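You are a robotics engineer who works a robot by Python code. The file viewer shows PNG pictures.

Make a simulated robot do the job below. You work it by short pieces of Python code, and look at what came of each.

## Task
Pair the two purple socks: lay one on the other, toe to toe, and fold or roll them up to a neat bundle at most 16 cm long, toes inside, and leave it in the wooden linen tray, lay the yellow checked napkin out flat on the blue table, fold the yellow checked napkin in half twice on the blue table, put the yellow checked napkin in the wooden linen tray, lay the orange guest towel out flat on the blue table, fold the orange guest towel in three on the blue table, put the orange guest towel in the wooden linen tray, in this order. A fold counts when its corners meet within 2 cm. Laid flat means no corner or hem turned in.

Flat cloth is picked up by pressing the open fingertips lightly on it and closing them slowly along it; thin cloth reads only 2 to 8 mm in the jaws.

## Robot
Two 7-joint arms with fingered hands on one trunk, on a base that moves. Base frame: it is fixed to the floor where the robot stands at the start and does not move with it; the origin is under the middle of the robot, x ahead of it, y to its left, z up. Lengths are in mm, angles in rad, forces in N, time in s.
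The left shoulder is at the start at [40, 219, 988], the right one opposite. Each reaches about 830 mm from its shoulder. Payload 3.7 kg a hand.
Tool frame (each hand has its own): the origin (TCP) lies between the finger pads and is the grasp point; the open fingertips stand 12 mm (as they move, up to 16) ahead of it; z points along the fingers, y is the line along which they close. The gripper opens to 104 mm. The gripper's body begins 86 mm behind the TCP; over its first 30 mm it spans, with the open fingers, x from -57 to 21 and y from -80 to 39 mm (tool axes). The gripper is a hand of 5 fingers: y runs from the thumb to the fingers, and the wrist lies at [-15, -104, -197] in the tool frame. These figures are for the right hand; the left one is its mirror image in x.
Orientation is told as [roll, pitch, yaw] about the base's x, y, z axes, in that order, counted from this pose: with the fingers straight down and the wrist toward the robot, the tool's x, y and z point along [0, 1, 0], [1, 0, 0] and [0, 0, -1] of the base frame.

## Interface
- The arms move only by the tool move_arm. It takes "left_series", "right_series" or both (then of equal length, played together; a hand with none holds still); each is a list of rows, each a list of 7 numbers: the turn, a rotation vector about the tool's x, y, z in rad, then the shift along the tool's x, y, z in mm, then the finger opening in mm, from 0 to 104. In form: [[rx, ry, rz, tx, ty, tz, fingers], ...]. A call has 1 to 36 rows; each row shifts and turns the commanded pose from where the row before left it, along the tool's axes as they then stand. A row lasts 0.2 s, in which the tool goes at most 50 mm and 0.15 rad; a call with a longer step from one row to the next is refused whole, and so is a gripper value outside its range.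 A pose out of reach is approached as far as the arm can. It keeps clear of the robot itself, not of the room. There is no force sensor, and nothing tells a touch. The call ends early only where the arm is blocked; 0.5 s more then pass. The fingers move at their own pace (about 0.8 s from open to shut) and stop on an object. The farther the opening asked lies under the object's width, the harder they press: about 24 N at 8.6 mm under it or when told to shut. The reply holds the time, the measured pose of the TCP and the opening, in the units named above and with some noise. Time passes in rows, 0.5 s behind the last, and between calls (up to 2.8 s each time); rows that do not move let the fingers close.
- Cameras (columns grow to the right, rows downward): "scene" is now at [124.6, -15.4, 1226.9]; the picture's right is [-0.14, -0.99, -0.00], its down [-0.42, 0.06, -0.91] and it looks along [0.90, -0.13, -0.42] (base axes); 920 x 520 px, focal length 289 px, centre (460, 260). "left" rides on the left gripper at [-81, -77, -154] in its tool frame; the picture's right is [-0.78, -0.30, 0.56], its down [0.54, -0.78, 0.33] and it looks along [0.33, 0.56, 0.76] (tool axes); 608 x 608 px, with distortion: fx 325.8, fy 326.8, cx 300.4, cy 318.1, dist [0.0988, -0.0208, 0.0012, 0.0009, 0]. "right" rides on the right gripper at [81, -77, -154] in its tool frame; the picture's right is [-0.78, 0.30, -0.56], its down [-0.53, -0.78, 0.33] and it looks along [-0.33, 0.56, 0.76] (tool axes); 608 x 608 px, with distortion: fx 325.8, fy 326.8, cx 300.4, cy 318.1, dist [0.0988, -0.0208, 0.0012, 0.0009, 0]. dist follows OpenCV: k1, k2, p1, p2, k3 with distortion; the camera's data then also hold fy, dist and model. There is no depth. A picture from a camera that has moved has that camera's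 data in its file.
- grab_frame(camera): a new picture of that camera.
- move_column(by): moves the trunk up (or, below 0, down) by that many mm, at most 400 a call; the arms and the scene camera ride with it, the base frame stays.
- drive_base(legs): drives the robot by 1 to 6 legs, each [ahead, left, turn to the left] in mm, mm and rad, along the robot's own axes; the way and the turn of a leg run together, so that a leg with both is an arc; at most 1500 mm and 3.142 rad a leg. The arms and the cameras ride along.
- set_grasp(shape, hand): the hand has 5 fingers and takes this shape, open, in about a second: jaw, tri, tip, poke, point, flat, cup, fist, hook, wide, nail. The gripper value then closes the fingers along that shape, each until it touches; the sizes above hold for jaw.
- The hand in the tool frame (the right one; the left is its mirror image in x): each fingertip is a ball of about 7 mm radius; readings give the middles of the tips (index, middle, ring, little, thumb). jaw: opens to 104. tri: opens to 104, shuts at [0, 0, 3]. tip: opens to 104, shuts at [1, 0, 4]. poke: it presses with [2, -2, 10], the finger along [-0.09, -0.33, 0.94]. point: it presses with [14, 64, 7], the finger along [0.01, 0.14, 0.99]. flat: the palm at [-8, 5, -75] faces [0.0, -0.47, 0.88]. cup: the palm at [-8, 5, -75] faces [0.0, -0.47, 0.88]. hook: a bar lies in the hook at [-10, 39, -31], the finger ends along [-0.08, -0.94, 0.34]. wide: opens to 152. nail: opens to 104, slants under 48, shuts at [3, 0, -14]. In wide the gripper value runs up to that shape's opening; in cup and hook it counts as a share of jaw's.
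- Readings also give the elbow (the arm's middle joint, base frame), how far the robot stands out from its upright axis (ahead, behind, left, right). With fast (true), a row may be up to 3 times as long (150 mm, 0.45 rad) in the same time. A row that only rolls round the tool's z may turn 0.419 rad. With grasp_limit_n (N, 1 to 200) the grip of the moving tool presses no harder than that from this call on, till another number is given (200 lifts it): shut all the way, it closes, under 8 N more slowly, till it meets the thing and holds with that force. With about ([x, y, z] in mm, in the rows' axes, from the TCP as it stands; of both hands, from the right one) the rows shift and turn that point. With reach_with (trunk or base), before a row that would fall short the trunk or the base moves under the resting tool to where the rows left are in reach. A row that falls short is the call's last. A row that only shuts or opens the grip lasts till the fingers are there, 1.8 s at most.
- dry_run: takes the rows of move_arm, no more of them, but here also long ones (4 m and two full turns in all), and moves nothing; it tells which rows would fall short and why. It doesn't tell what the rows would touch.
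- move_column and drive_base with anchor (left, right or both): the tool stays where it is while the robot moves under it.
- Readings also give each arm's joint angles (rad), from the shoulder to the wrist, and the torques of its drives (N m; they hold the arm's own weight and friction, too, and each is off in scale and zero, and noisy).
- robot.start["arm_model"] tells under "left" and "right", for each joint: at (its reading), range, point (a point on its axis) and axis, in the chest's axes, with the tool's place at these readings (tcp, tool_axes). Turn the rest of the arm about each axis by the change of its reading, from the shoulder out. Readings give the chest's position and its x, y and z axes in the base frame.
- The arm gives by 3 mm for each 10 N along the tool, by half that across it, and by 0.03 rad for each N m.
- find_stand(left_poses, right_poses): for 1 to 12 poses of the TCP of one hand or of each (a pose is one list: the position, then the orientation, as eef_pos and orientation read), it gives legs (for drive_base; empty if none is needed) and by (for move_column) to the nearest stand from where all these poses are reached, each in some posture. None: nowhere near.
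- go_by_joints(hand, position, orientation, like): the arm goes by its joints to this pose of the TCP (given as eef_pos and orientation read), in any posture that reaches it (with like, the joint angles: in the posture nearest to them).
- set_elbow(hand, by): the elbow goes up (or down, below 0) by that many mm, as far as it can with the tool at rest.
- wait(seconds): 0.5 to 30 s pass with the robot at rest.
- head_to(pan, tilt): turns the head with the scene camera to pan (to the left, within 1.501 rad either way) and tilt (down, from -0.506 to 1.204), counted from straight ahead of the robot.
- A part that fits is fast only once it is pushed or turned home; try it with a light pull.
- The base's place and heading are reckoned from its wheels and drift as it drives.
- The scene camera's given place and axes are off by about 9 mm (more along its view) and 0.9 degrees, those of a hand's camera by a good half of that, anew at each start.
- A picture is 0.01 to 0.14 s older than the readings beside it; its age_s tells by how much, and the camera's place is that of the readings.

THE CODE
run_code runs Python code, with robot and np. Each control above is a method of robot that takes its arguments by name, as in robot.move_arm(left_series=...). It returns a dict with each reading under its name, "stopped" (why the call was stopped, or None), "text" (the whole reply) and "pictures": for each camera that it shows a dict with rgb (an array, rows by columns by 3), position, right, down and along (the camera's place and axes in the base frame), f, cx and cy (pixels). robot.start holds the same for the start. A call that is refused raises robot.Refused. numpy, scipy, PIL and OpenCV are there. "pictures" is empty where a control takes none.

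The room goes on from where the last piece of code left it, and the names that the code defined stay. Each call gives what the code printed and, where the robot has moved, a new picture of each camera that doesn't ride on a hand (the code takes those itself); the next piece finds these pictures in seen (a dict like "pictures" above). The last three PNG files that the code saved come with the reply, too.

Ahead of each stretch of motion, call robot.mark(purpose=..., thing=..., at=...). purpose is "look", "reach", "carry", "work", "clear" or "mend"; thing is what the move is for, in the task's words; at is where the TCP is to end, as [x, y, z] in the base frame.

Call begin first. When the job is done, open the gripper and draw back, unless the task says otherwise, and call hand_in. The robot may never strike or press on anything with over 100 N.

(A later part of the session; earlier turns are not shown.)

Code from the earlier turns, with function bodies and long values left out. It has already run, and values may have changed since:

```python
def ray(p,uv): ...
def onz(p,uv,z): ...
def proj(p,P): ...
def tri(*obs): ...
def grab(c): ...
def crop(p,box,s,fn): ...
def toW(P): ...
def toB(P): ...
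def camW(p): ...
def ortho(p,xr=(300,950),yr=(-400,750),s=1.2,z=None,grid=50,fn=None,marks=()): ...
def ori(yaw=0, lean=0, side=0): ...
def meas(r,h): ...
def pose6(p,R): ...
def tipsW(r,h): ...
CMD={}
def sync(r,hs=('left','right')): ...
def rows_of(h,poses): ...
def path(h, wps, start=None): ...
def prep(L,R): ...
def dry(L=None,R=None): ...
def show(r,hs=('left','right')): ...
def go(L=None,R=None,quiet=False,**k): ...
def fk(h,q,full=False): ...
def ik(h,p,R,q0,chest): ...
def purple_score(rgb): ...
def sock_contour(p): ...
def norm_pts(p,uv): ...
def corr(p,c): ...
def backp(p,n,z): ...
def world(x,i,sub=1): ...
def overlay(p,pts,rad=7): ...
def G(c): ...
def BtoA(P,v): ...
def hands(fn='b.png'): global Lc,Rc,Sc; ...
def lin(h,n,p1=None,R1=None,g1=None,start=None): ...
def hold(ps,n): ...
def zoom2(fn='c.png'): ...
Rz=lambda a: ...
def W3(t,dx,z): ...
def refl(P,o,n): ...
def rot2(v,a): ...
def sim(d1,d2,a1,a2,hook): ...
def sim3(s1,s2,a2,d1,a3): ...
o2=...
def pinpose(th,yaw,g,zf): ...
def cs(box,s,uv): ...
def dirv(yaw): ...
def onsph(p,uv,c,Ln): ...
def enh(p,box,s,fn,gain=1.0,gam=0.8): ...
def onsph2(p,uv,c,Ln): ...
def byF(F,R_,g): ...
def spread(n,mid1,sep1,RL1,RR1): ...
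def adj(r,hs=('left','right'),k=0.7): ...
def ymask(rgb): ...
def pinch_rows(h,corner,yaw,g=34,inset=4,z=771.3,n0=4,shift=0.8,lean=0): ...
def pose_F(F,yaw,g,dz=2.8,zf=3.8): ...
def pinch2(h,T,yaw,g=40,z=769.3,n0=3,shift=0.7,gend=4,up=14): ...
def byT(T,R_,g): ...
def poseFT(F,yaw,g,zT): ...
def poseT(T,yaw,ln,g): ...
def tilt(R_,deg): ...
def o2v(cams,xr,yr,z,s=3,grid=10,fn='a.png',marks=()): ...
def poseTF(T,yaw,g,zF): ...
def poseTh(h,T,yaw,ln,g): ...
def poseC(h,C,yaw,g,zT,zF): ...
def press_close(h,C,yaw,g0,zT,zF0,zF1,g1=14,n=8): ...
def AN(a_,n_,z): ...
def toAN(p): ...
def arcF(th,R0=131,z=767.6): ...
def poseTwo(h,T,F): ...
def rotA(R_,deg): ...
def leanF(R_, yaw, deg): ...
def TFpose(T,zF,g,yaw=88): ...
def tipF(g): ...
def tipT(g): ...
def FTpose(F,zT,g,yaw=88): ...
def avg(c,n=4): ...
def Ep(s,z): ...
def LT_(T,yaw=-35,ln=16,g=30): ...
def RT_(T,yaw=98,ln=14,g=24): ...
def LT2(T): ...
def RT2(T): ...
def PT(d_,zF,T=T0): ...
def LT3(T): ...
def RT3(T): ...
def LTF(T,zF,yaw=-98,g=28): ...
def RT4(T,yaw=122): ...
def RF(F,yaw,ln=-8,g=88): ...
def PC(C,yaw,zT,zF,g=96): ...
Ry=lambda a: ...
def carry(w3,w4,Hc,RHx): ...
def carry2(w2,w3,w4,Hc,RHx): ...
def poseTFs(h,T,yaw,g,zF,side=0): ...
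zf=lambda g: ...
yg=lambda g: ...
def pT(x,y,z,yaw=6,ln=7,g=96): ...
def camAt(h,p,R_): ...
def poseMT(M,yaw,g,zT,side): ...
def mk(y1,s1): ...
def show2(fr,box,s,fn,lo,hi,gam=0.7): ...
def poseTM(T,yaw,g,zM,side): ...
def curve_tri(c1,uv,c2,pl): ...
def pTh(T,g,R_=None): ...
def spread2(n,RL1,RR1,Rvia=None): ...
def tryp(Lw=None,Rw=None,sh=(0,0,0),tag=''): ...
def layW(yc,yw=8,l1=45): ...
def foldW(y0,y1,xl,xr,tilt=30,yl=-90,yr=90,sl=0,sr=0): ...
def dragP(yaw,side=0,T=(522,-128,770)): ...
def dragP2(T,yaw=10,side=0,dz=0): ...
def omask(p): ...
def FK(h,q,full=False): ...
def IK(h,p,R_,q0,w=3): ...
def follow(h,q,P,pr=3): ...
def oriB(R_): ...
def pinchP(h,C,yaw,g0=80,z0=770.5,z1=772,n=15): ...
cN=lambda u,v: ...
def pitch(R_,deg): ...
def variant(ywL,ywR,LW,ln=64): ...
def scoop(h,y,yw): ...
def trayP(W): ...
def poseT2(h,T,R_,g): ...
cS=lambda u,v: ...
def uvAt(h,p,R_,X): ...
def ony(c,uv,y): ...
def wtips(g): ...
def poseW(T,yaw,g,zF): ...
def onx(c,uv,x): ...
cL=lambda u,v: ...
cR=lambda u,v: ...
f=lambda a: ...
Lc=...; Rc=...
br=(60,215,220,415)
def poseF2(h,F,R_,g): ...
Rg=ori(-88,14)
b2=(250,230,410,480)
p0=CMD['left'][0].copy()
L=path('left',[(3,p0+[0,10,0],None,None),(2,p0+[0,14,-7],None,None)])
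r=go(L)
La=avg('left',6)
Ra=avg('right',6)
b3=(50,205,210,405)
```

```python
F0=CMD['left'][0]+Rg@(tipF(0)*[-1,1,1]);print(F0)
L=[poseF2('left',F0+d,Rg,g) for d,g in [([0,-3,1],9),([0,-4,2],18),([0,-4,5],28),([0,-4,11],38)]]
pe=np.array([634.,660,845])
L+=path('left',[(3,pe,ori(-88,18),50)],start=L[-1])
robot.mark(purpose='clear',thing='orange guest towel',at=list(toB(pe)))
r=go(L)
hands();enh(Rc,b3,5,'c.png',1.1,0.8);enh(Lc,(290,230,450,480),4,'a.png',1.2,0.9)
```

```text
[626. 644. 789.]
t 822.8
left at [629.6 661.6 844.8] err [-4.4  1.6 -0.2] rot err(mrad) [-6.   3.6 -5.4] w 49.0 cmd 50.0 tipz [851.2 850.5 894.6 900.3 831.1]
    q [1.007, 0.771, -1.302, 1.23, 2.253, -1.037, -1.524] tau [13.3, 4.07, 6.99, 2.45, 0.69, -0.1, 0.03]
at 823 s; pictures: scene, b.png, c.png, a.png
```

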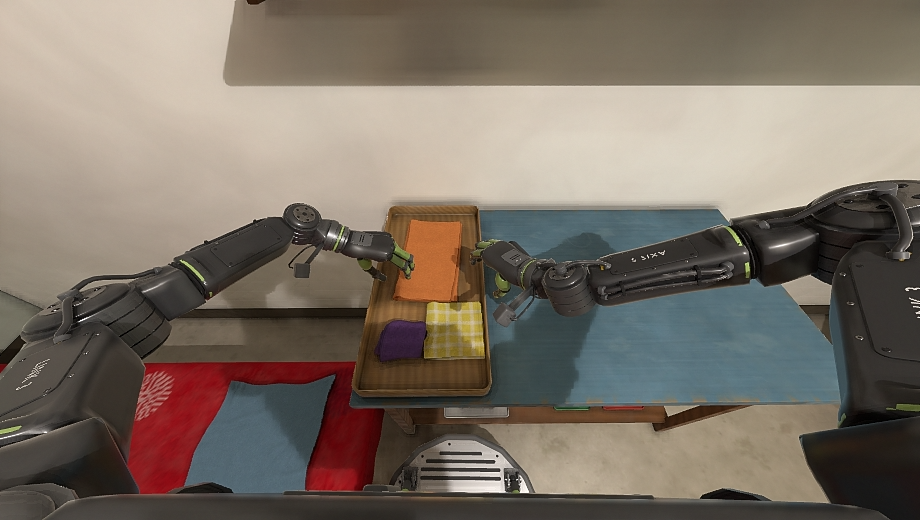

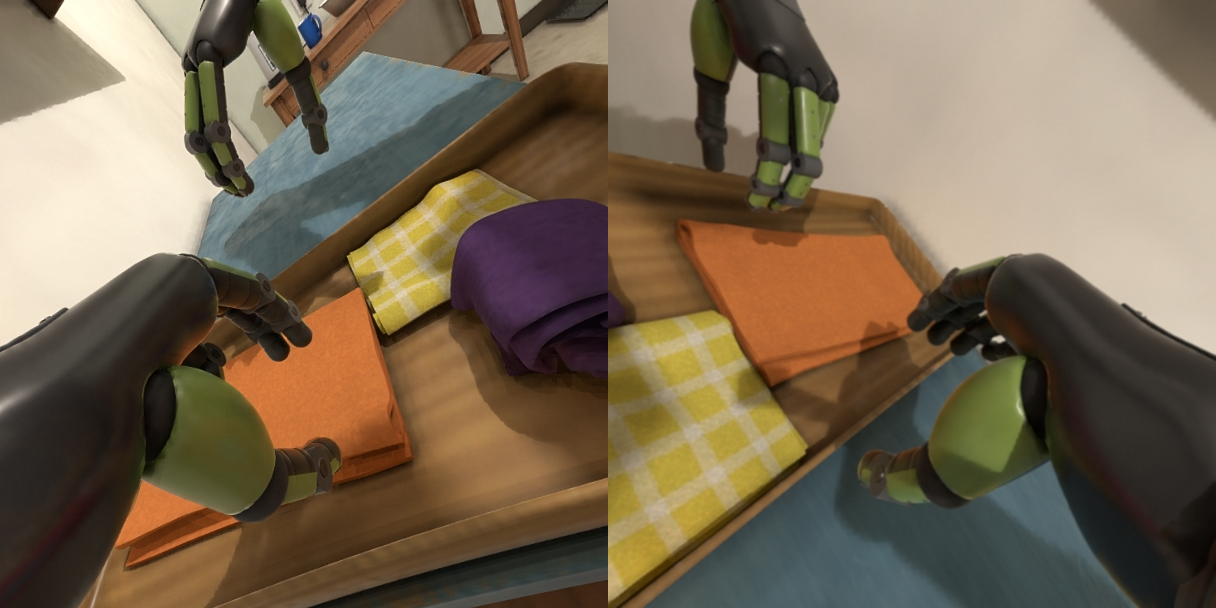

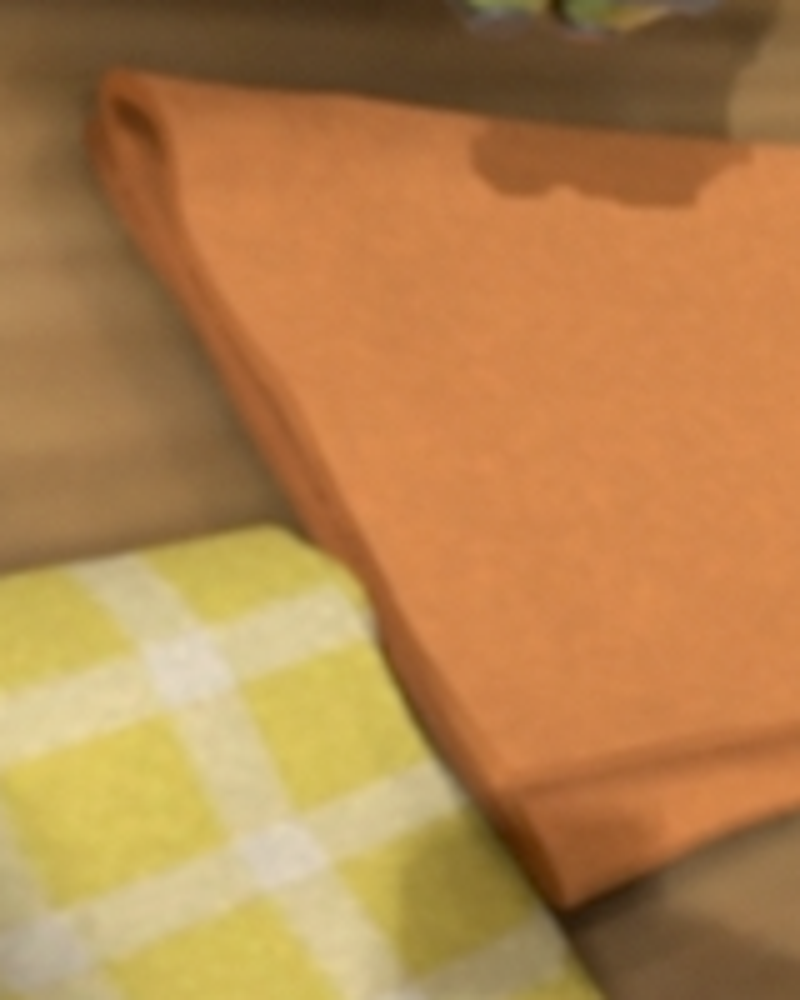

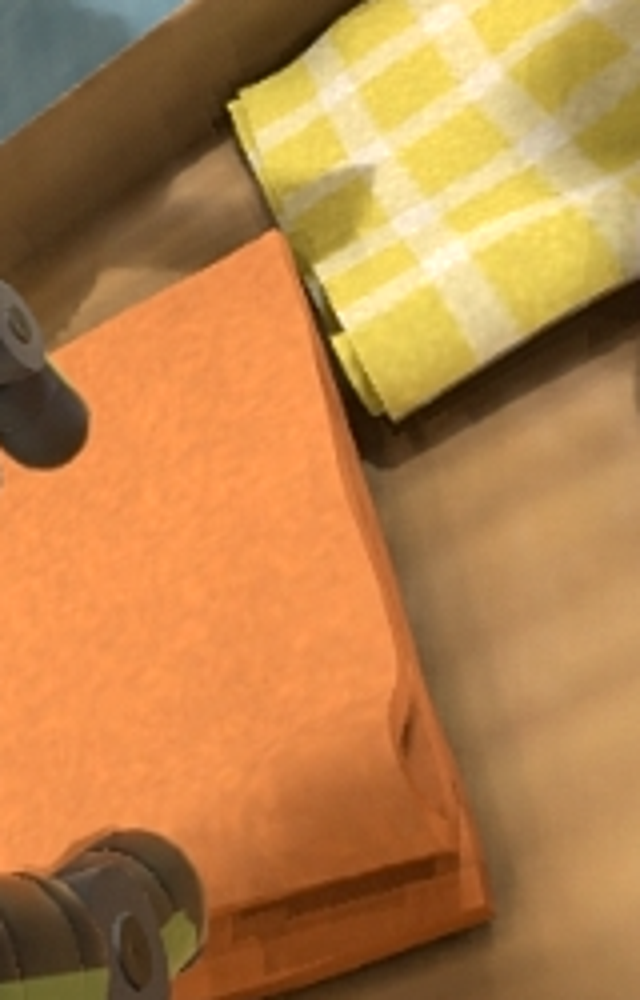

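```python
La=avg('left',8);Ra=avg('right',8)
print(CMD['left'][0],CMD['right'][0])
bl=(350,380,440,480);enh(La,bl,9,'c.png',1.4,0.8)
bf=(90,490,210,590);enh(La,bf,8,'b.png',1.4,0.8)
o2([La,Ra],(560,920),(480,700),780,s=2.5)
```

```text
[634. 660. 845.] [600. 450. 890.]
at 823 s; pictures: c.png, b.png, a.png
```

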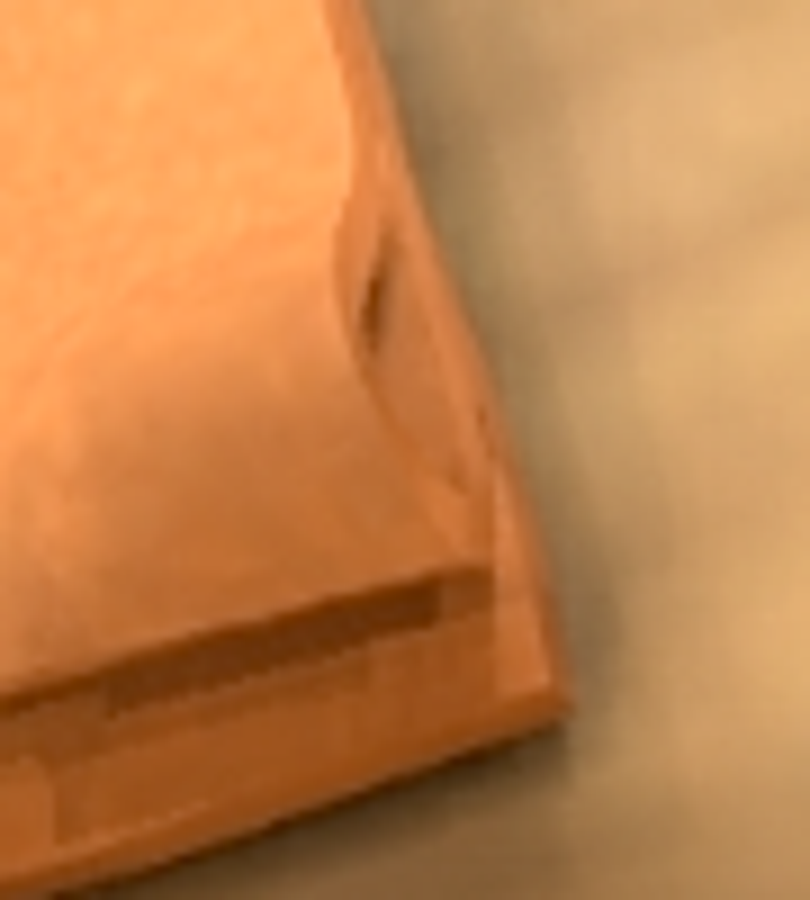

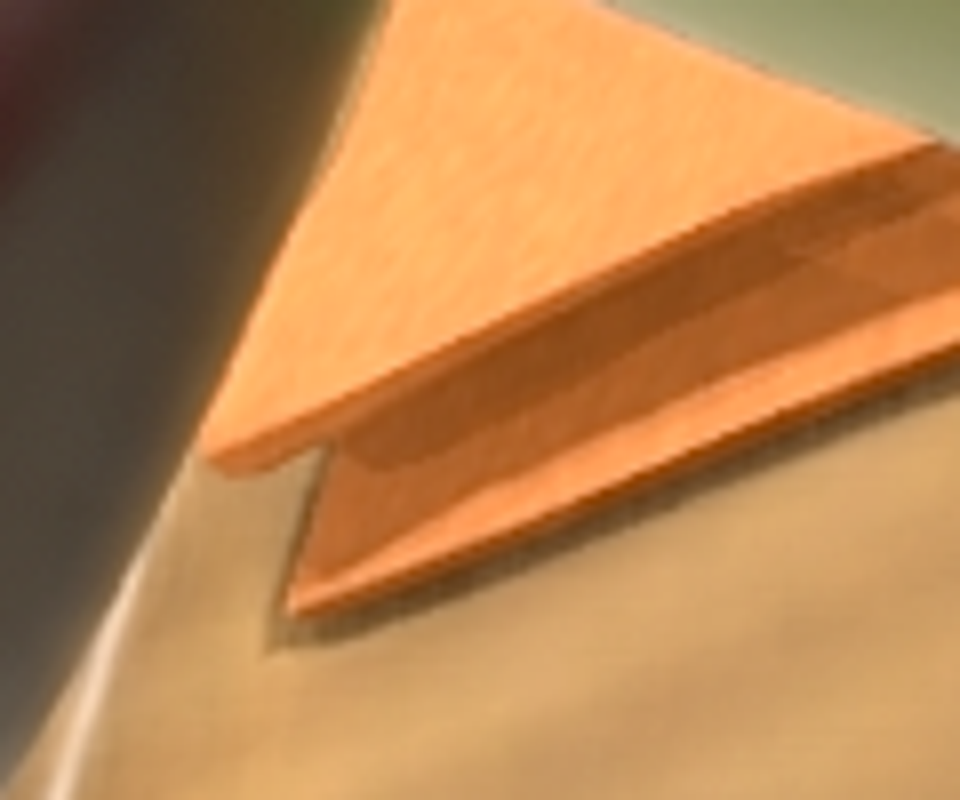

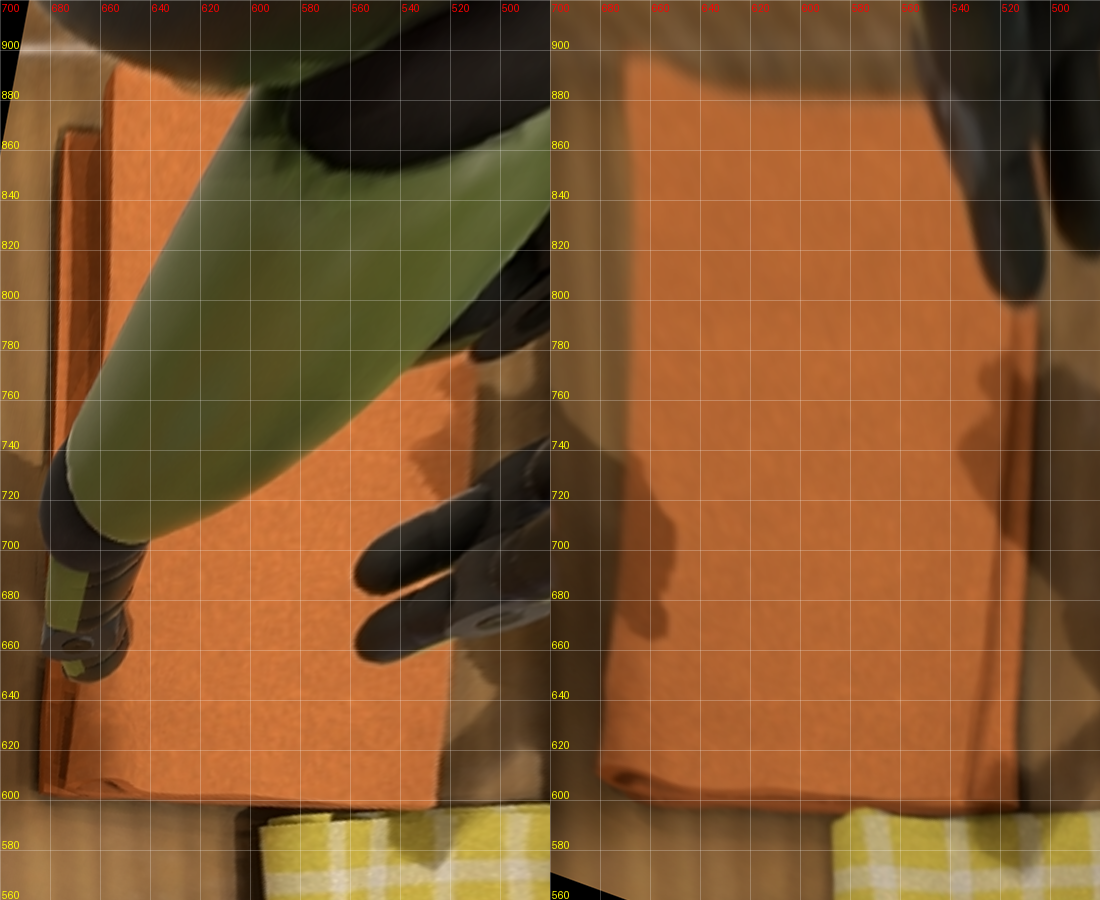

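```python
def zs(c,uv,Z): return [tuple(float(v) for v in onz(c,uv,z).round(1)) for z in Z]
print('bottom NL L',zs(La,cs(bl,9,(555,685)),(769,771,773)))
print('ridge NL L',zs(La,cs(bl,9,(488,565)),(776,780,784)))
print('ridge NL R',zs(Ra,cs(b3,5,(103,85)),(776,780,784,788)))
print('ridge NL tri',tri((La,cs(bl,9,(470,540))),(Ra,cs(b3,5,(105,80)))))
print('top NR',tri((La,cs((290,230,450,480),4,(278,231))),(Ra,cs(b3,5,(505,792)))))
print('fold NR R',zs(Ra,cs(b3,5,(566,906)),(770,775,780)))
print('bottom FL L',zs(La,cs(bf,8,(292,603)),(769,772,776)))
print('ridge FL L',zs(La,cs(bf,8,(210,465)),(780,785,790,795)))
enh(Ra,(240,215,340,335),8,'c.png',1.2,0.8)
Sa=avg('scene',8);enh(Sa,(380,205,490,315),8,'a.png',1.0,0.9)
```

```text
bottom NL L [(606.4, 677.8, 769.0), (605.7, 678.8, 771.0), (605.1, 679.7, 773.0)]
ridge NL L [(605.7, 672.7, 776.0), (604.4, 674.8, 780.0), (603.1, 676.8, 784.0)]
ridge NL R [(610.0, 680.9, 776.0), (607.3, 676.9, 780.0), (604.6, 672.9, 784.0), (601.9, 668.9, 788.0)]
ridge NL tri (array([604.7, 674.3, 783.6]), [0.9, 0.9])
top NR (array([596.4, 531.8, 783. ]), [0.4, 0.4])
fold NR R [(603.8, 515.2, 770.0), (600.7, 513.8, 775.0), (597.5, 512.4, 780.0)]
bottom FL L [(884.3, 667.9, 769.0), (879.1, 669.5, 772.0), (872.1, 671.6, 776.0)]
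ridge FL L [(889.8, 655.9, 780.0), (880.4, 658.9, 785.0), (871.0, 662.0, 790.0), (861.6, 665.1, 795.0)]
at 823 s; pictures: c.png, a.png
```

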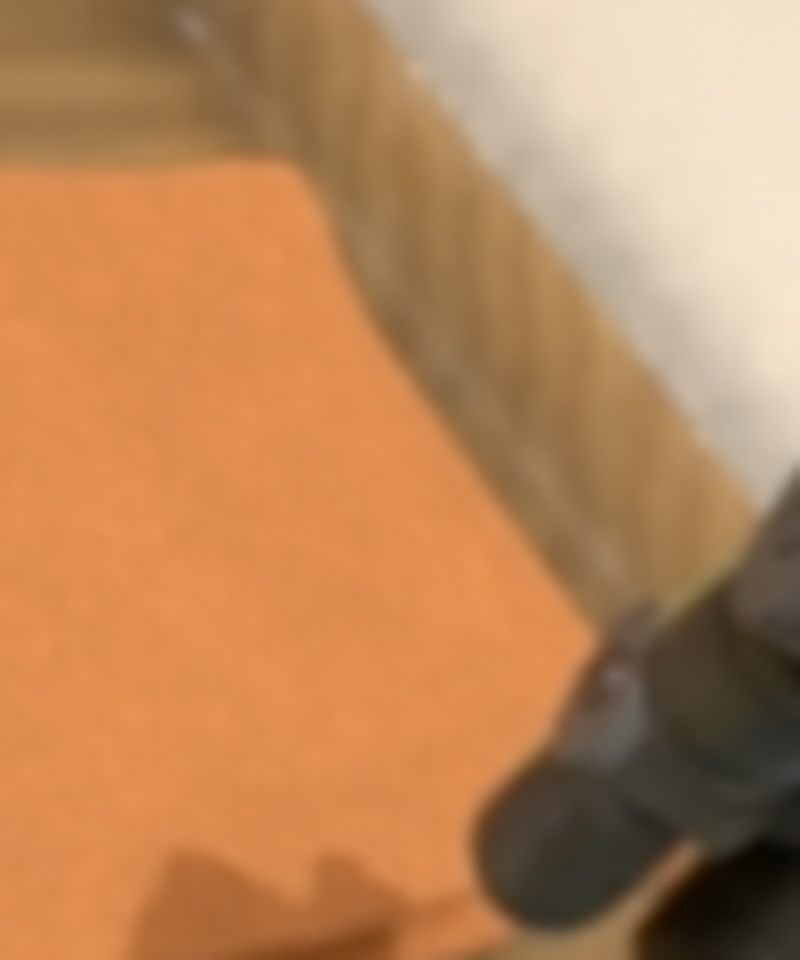

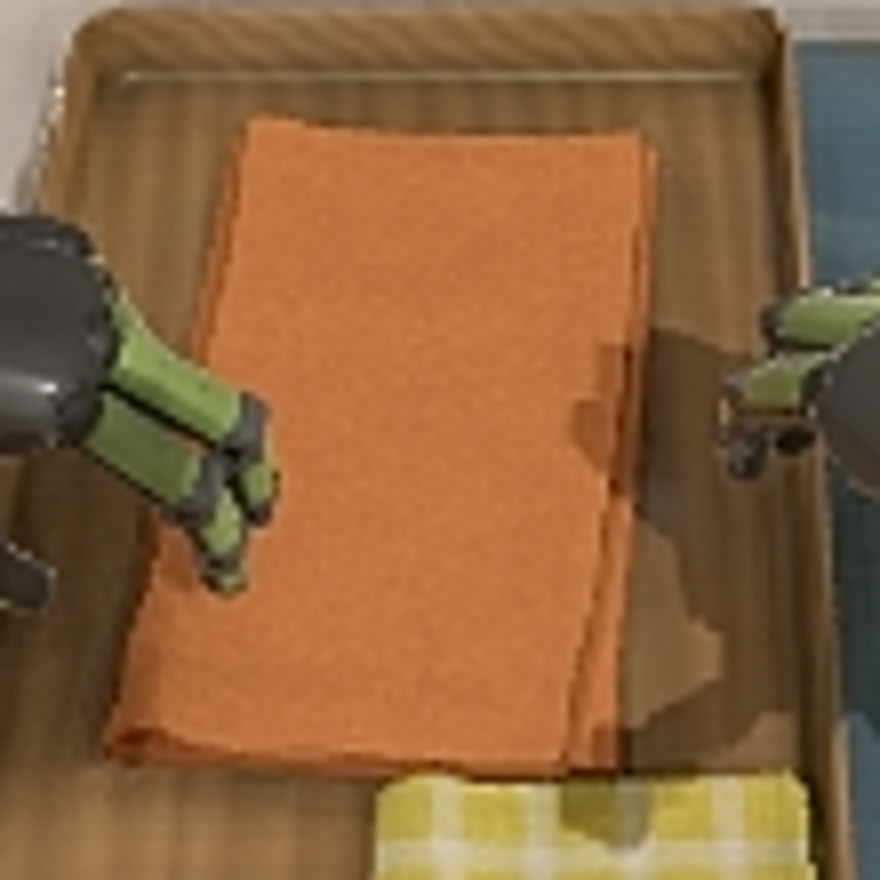

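```python
bq=(240,215,340,335);bs=(380,205,490,315)
print('ridge FL',tri((La,cs(bf,8,(205,458))),(Ra,cs(bq,8,(295,163)))))
print('ridge FL S',zs(Sa,cs(bs,8,(252,122)),(785,790)))
print('top FR S',zs(Sa,cs(bs,8,(640,132)),(783,786)),'fold FR S',zs(Sa,cs(bs,8,(656,150)),(772,776)))
print('top NR S',zs(Sa,cs(bs,8,(567,768)),(783,)),'fold NR S',zs(Sa,cs(bs,8,(618,768)),(772,776)))
print('ridge NL S',zs(Sa,cs(bs,8,(108,742)),(783,)))
print('left edges L');
for u in [(400,372),(600,290),(800,190)]: print(zs(La,cs(bf,8,u),(778,782,786)))
for u in [(400,570),(600,482),(800,395)]: print(zs(La,cs(bf,8,u),(768,771)))
o2([Sa],(560,920),(480,700),778,s=2.5)
enh(Ra,(135,335,235,405),10,'c.png',1.2,0.8)
```

```text
ridge FL (array([879.1, 659.1, 788.3]), [1.6, 1.6])
ridge FL S [(879.8, 659.2, 785.0), (874.6, 657.9, 790.0)]
top FR S [(878.7, 510.1, 783.0), (875.6, 510.1, 786.0)] fold FR S [(880.2, 503.9, 772.0), (876.1, 503.9, 776.0)]
top NR S [(598.1, 529.8, 783.0)] fold NR S [(604.8, 514.2, 772.0), (602.5, 514.1, 776.0)]
ridge NL S [(605.5, 672.7, 783.0)]
left edges L
[(860.0, 655.0, 778.0), (853.2, 657.4, 782.0), (846.4, 659.9, 786.0)]
[(826.4, 656.8, 778.0), (820.3, 659.3, 782.0), (814.2, 661.7, 786.0)]
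[(795.7, 656.8, 778.0), (790.3, 659.2, 782.0), (784.9, 661.6, 786.0)]
[(866.6, 669.2, 768.0), (861.7, 670.7, 771.0)]
[(834.0, 669.7, 768.0), (829.5, 671.3, 771.0)]
[(803.4, 670.3, 768.0), (799.5, 671.8, 771.0)]
at 823 s; pictures: a.png, c.png
```

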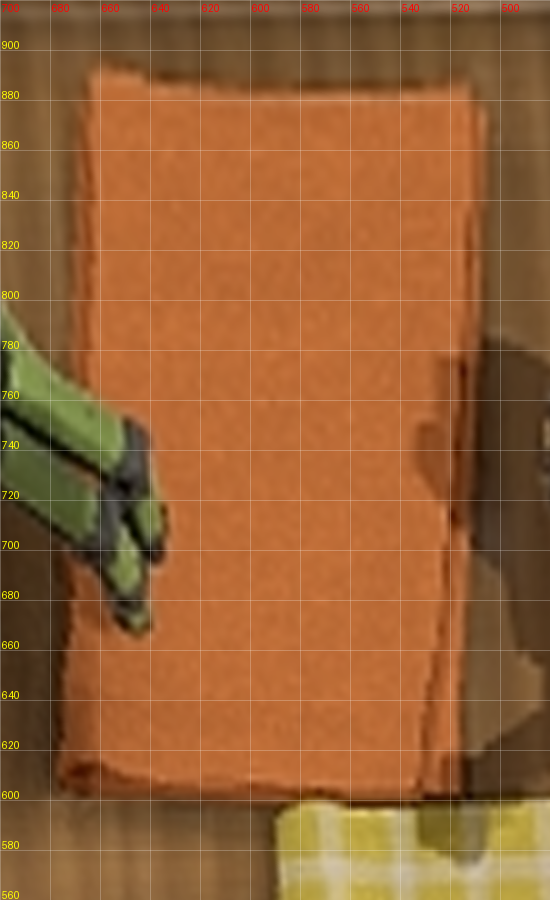

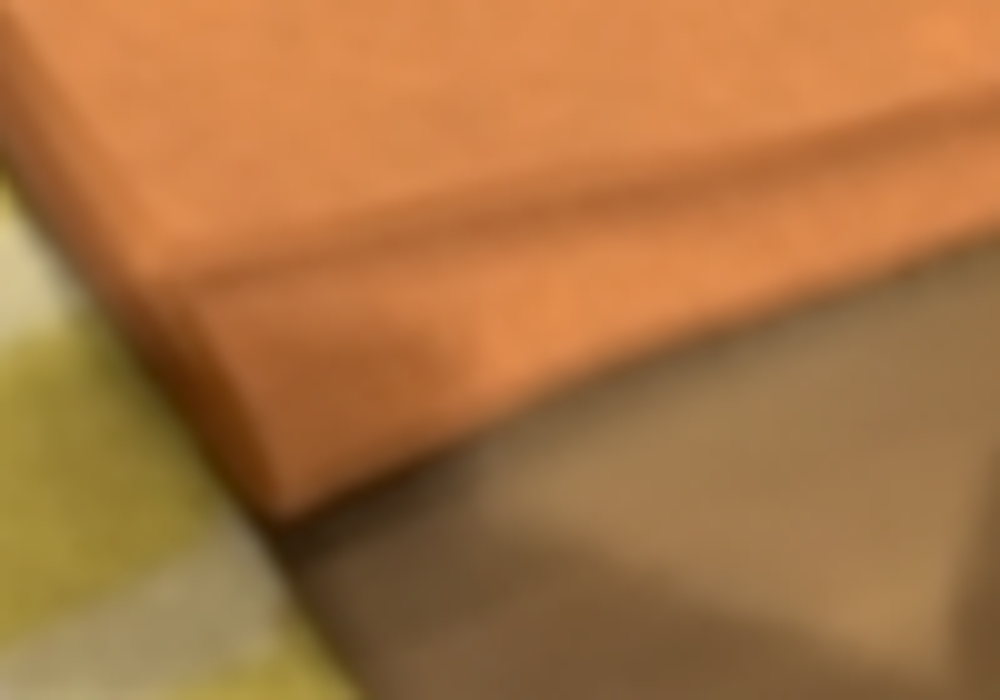

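```python
pR=poseTFs('right',(622,506,785),88,37,794);print(pR[0])
Rr_=path('right',[(6,pR[0]+[0,-12,38],ori(75,14),45),(4,*pR)],start=(CMD['right'][0],CMD['right'][1],104.))
Ll_=path('left',[(7,[634,705,880],ori(-88,12),60)]);Ll_=hold(Ll_,3)
d=dry(Ll_,Rr_)
assert 'short' not in d['text']
robot.mark(purpose='mend',thing='orange guest towel',at=list(toB(pR[0])))
robot.set_grasp(shape='tri',hand='right')
r=go(Ll_,Rr_);print(tipsW(r,'right').round(1))
hands()
```

```text
[623.4 530.4 793.1]
left_series 10 max step 10.3 max turn 0.015
right_series 10 max step 18.8 max turn 0.118
every row is in reach
left fingertips at the last pose, as now bent (base frame): [[1011.0, -61.0, 883.0], [1028.0, -66.0, 883.0], [1059.0, -23.0, 932.0], [1070.0, -23.0, 939.0], [1039.0, -3.0, 870.0]]
right fingertips at the last pose, as now bent (base frame): [[973.0, -154.0, 797.0], [989.0, -160.0, 797.0], [1004.0, -166.0, 801.0], [1017.0, -173.0, 814.0], [948.0, -235.0, 781.0]]
t 826.2
left at [630.5 707.1 880.1] err [-3.5  2.1  0.1] rot err(mrad) [-8.6  1.7 -2.5] w 59.2 cmd 60.0 tipz [884.  885.  932.1 938.3 868.8]
    q [1.1, 0.864, -1.311, 1.295, 2.176, -1.117, -1.421] tau [13.54, 3.39, 6.78, 2.4, 0.75, 0.03, 0.13]
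right at [619.1 531.4 791.4] err [-4.3  1.1 -1.7] rot err(mrad) [-0.3  1.   0.3] w 36.4 cmd 37.0 tipz [792.4 792.3 843.4 850.7 783.7]
    q [1.419, 0.265, -2.203, 1.196, -0.178, 0.452, 1.473] tau [14.29, 0.45, 6.44, -0.58, 0.34, -0.07, 0.04]
[[611.2 557.3 792.4]
 [627.5 556.2 792.3]
 [643.7 512.9 843.4]
 [654.  510.5 850.7]
 [619.1 507.5 783.7]]
at 826 s; pictures: scene, b.png
```

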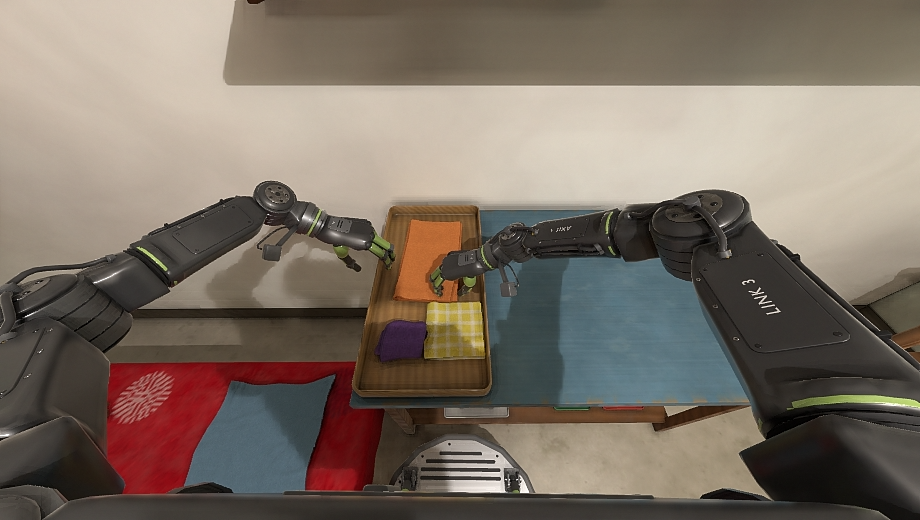

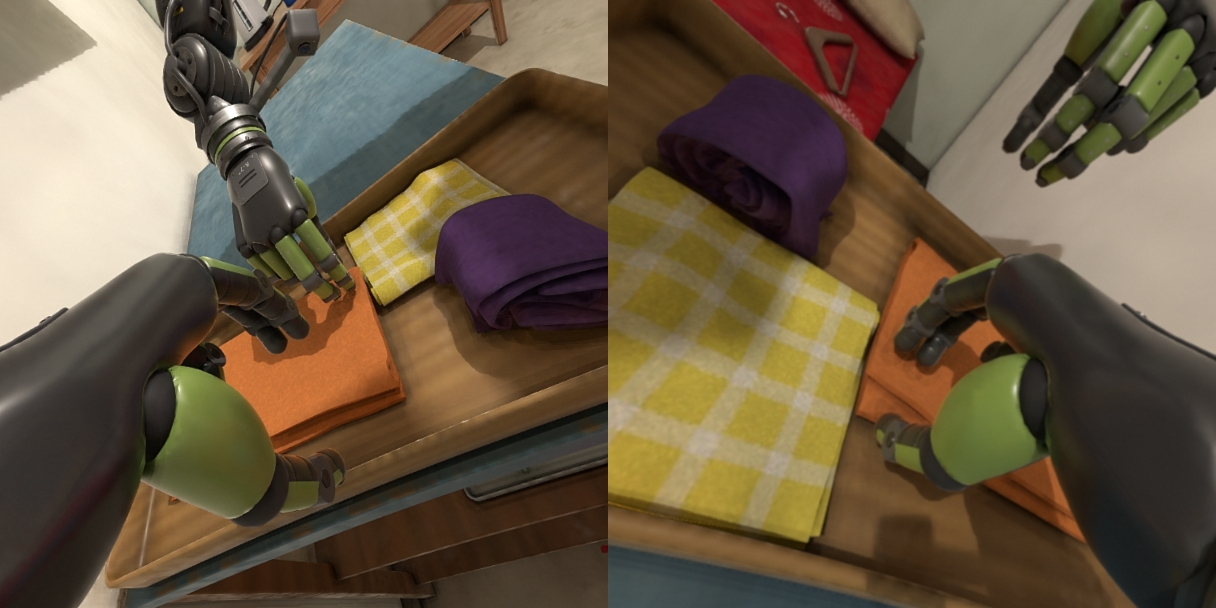

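```python
La=avg('left',6);Ra=avg('right',6)
bh=(230,320,350,470);enh(Ra,bh,6,'c.png',1.3,0.8)
bl=(330,250,430,420);enh(La,bl,6,'a.png',1.3,0.8)
La0,Ra0=La,Ra
```

```text
at 826 s; pictures: c.png, a.png
```

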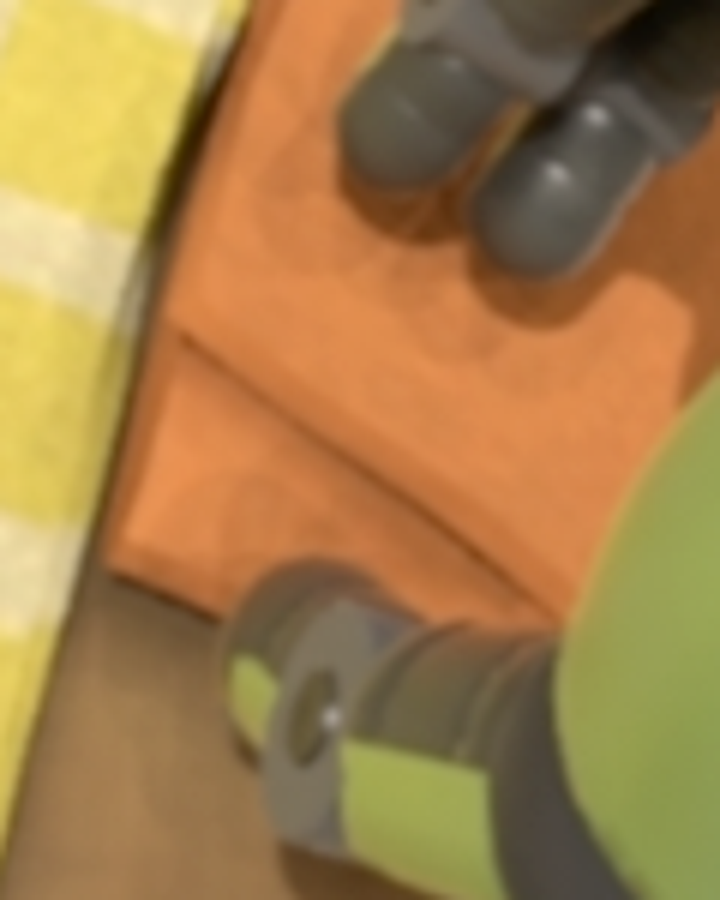

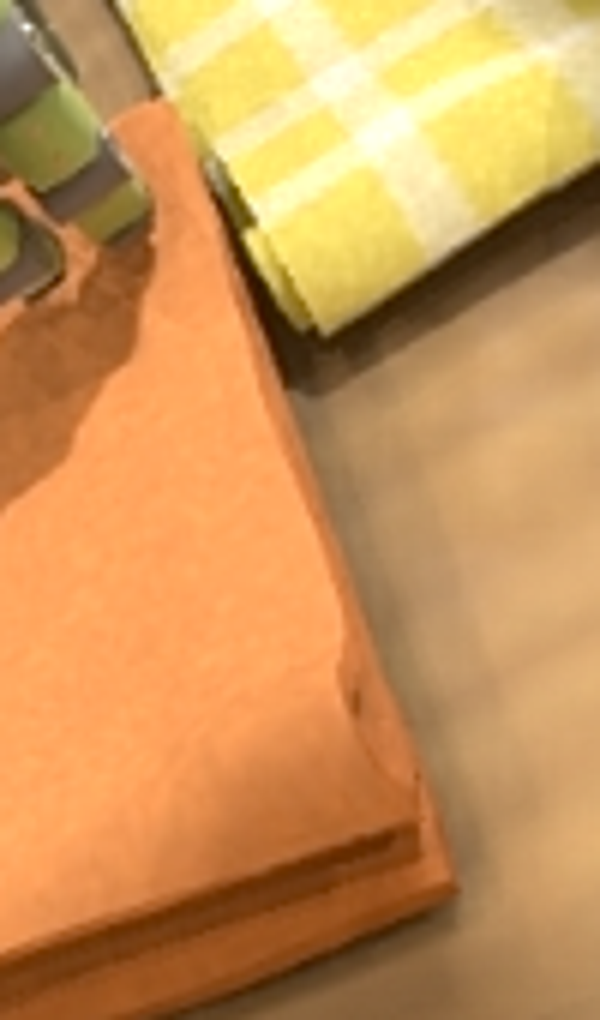

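```python
print('fold',zs(Ra,cs(bh,6,(110,570)),(770,774,778)),'hem',zs(Ra,cs(bh,6,(168,315)),(779,783)))
T=(623,507,778)
Rr_=path('right',[(3,*poseTFs('right',T,88,37,787))])
for g in (34,31): Rr_.append(poseTFs('right',T,88,g,787))
robot.mark(purpose='mend',thing='orange guest towel',at=list(toB(Rr_[-1][0])))
r=go(None,Rr_);print(tipsW(r,'right').round(1))
hands();enh(Rc,bh,6,'c.png',1.3,0.8);enh(Lc,bl,6,'a.png',1.3,0.8)
```

```text
fold [(603.8, 514.3, 770.0), (602.1, 512.3, 774.0), (600.3, 510.2, 778.0)] hem [(598.3, 534.9, 779.0), (596.6, 532.2, 783.0)]
t 827.7
right at [621.8 528.3 784.2] err [-2.5  0.1 -2. ] rot err(mrad) [-3.2  6.  -2.6] w 26.8 cmd 31 tipz [784.6 785.8 839.6 847.7 781.3]
    q [1.379, 0.276, -2.171, 1.162, -0.175, 0.476, 1.436] tau [13.94, -0.68, 5.93, -0.88, 0.32, 0.02, 0.07]
[[613.9 545.9 784.6]
 [631.6 545.4 785.8]
 [645.3 507.5 839.6]
 [657.3 505.1 847.7]
 [620.2 517.5 781.3]]
at 828 s; pictures: scene, b.png, c.png, a.png
```

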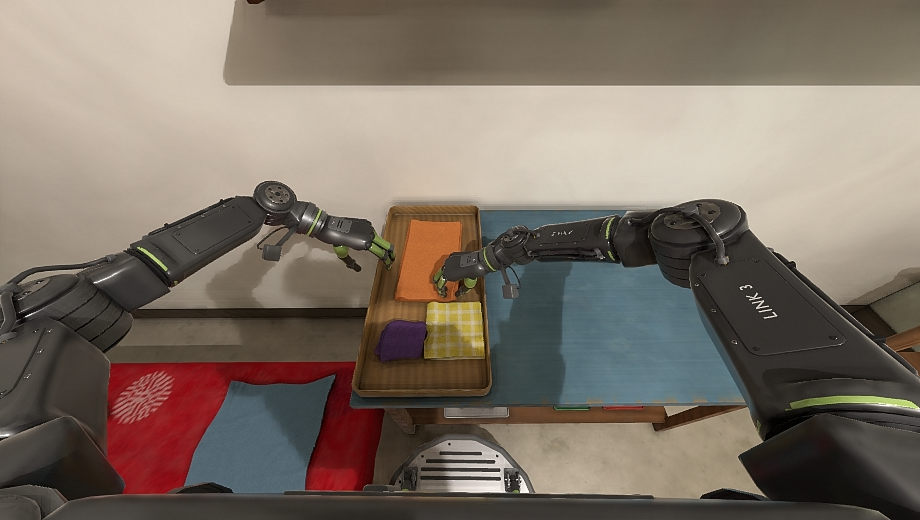

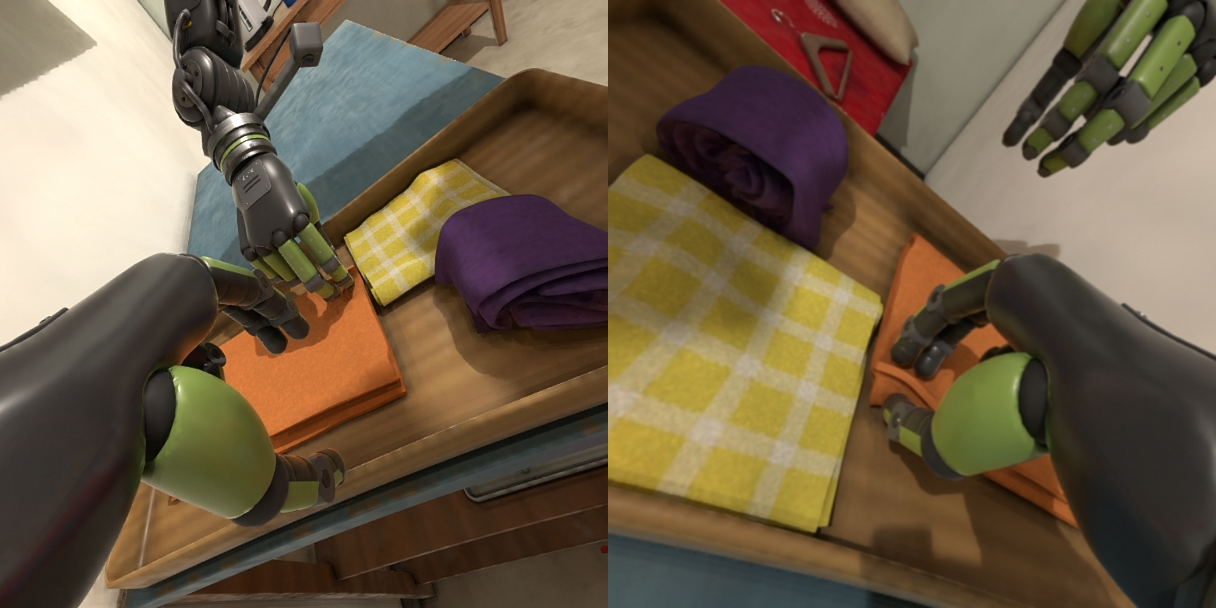

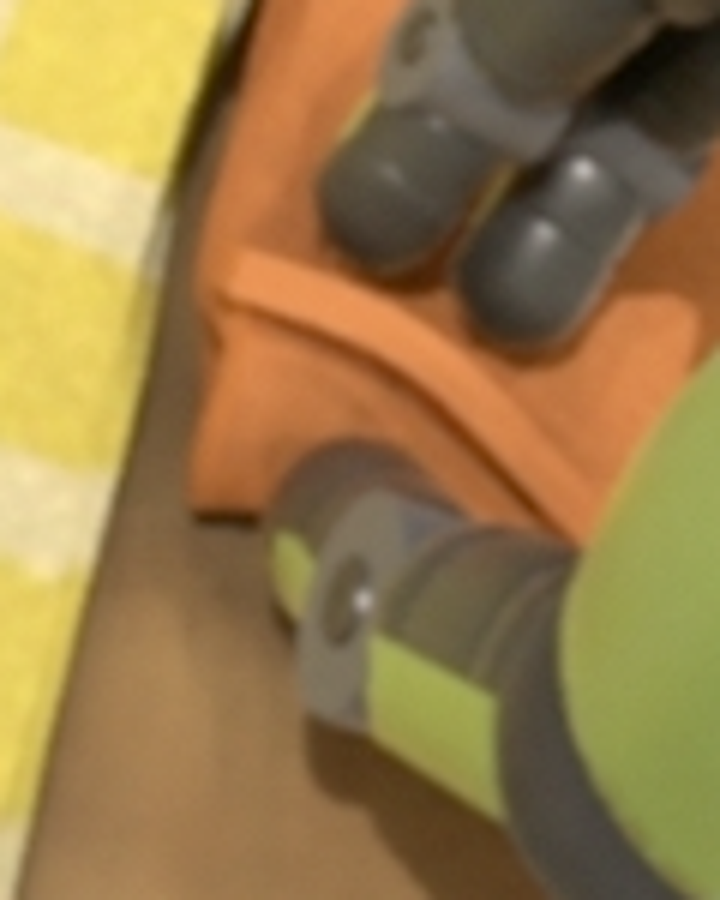

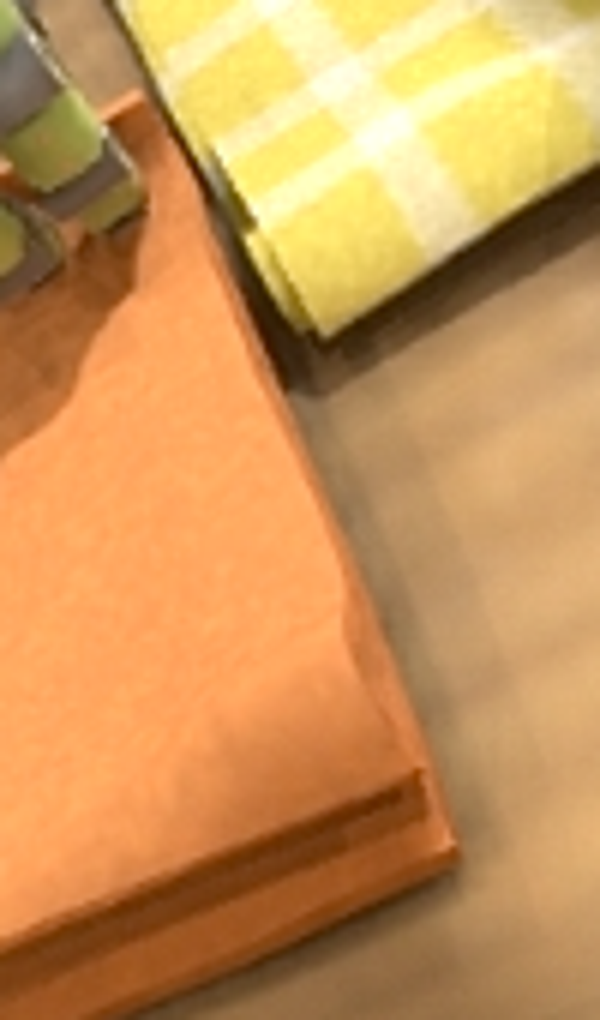

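```python
p0,R0,g0=CMD['right']
Rr_=[(p0+[0,-4,1],R0,35),(p0+[0,-8,4],R0,38),(p0+[0,-10,11],R0,42)]
pe=np.array([612.,490,850])
Rr_+=path('right',[(5,pe,ori(75,16),60)],start=Rr_[-1])
robot.mark(purpose='clear',thing='orange guest towel',at=list(toB(pe)))
r=go(None,Rr_)
hands();enh(Lc,bl,6,'a.png',1.3,0.8)
```

```text
t 830.2
right at [609.2 491.5 849.9] err [-2.8  1.5 -0.1] rot err(mrad) [ 1.   4.7 -1.6] w 58.3 cmd 60.0 tipz [855.7 856.3 901.7 907.5 836.8]
    q [1.545, 0.515, -2.201, 1.58, -0.127, 0.178, 1.531] tau [12.71, 0.0, 7.63, -0.6, 0.12, 0.11, 0.09]
at 830 s; pictures: scene, b.png, a.png
```

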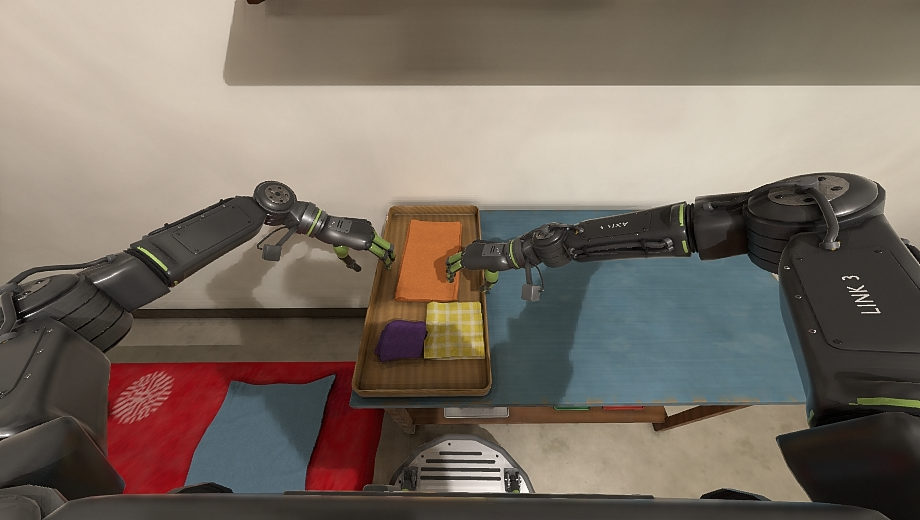

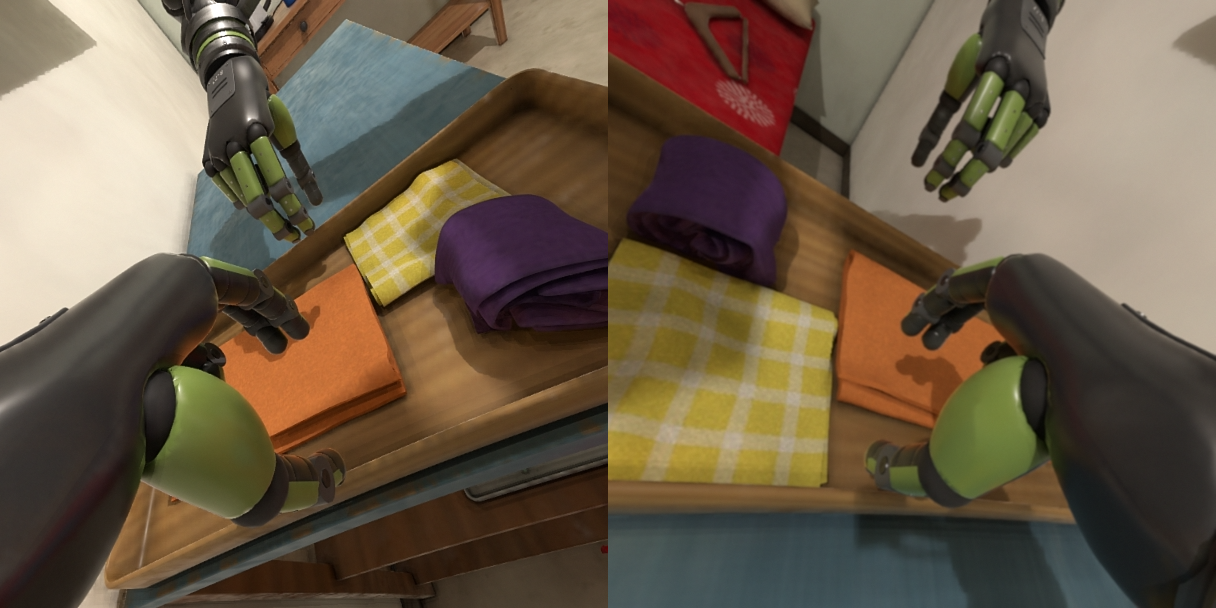

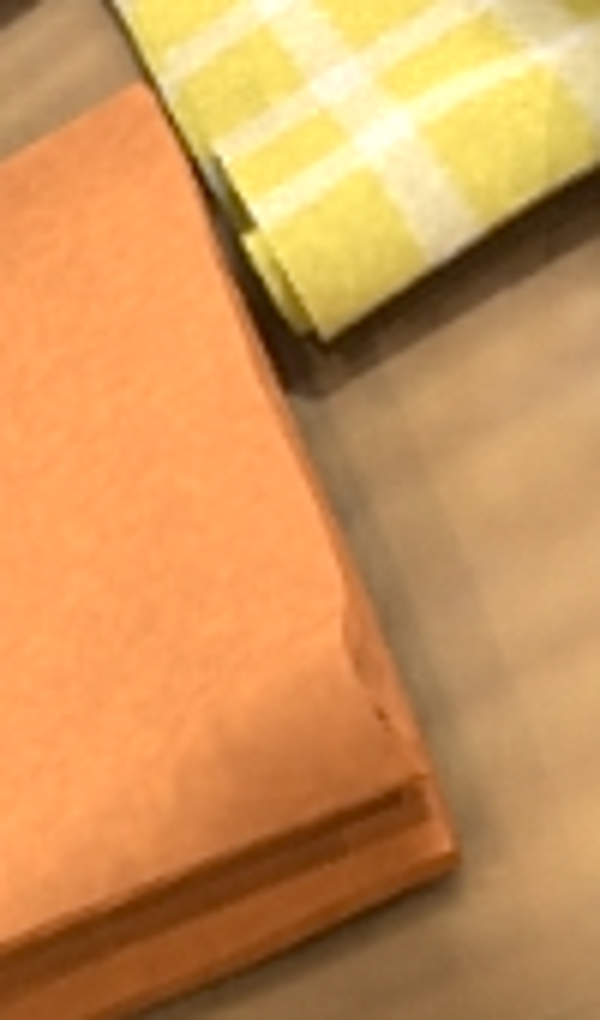

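```python
La=avg('left',8);Ra=avg('right',8);Sa=avg('scene',8)
bh=(215,240,335,430);enh(Ra,bh,5,'c.png',1.3,0.8)
enh(Sa,bs,8,'b.png',1.0,0.9)
o2([La,Ra],(560,760),(480,700),780,s=3)
```

```text
at 830 s; pictures: c.png, b.png, a.png
```

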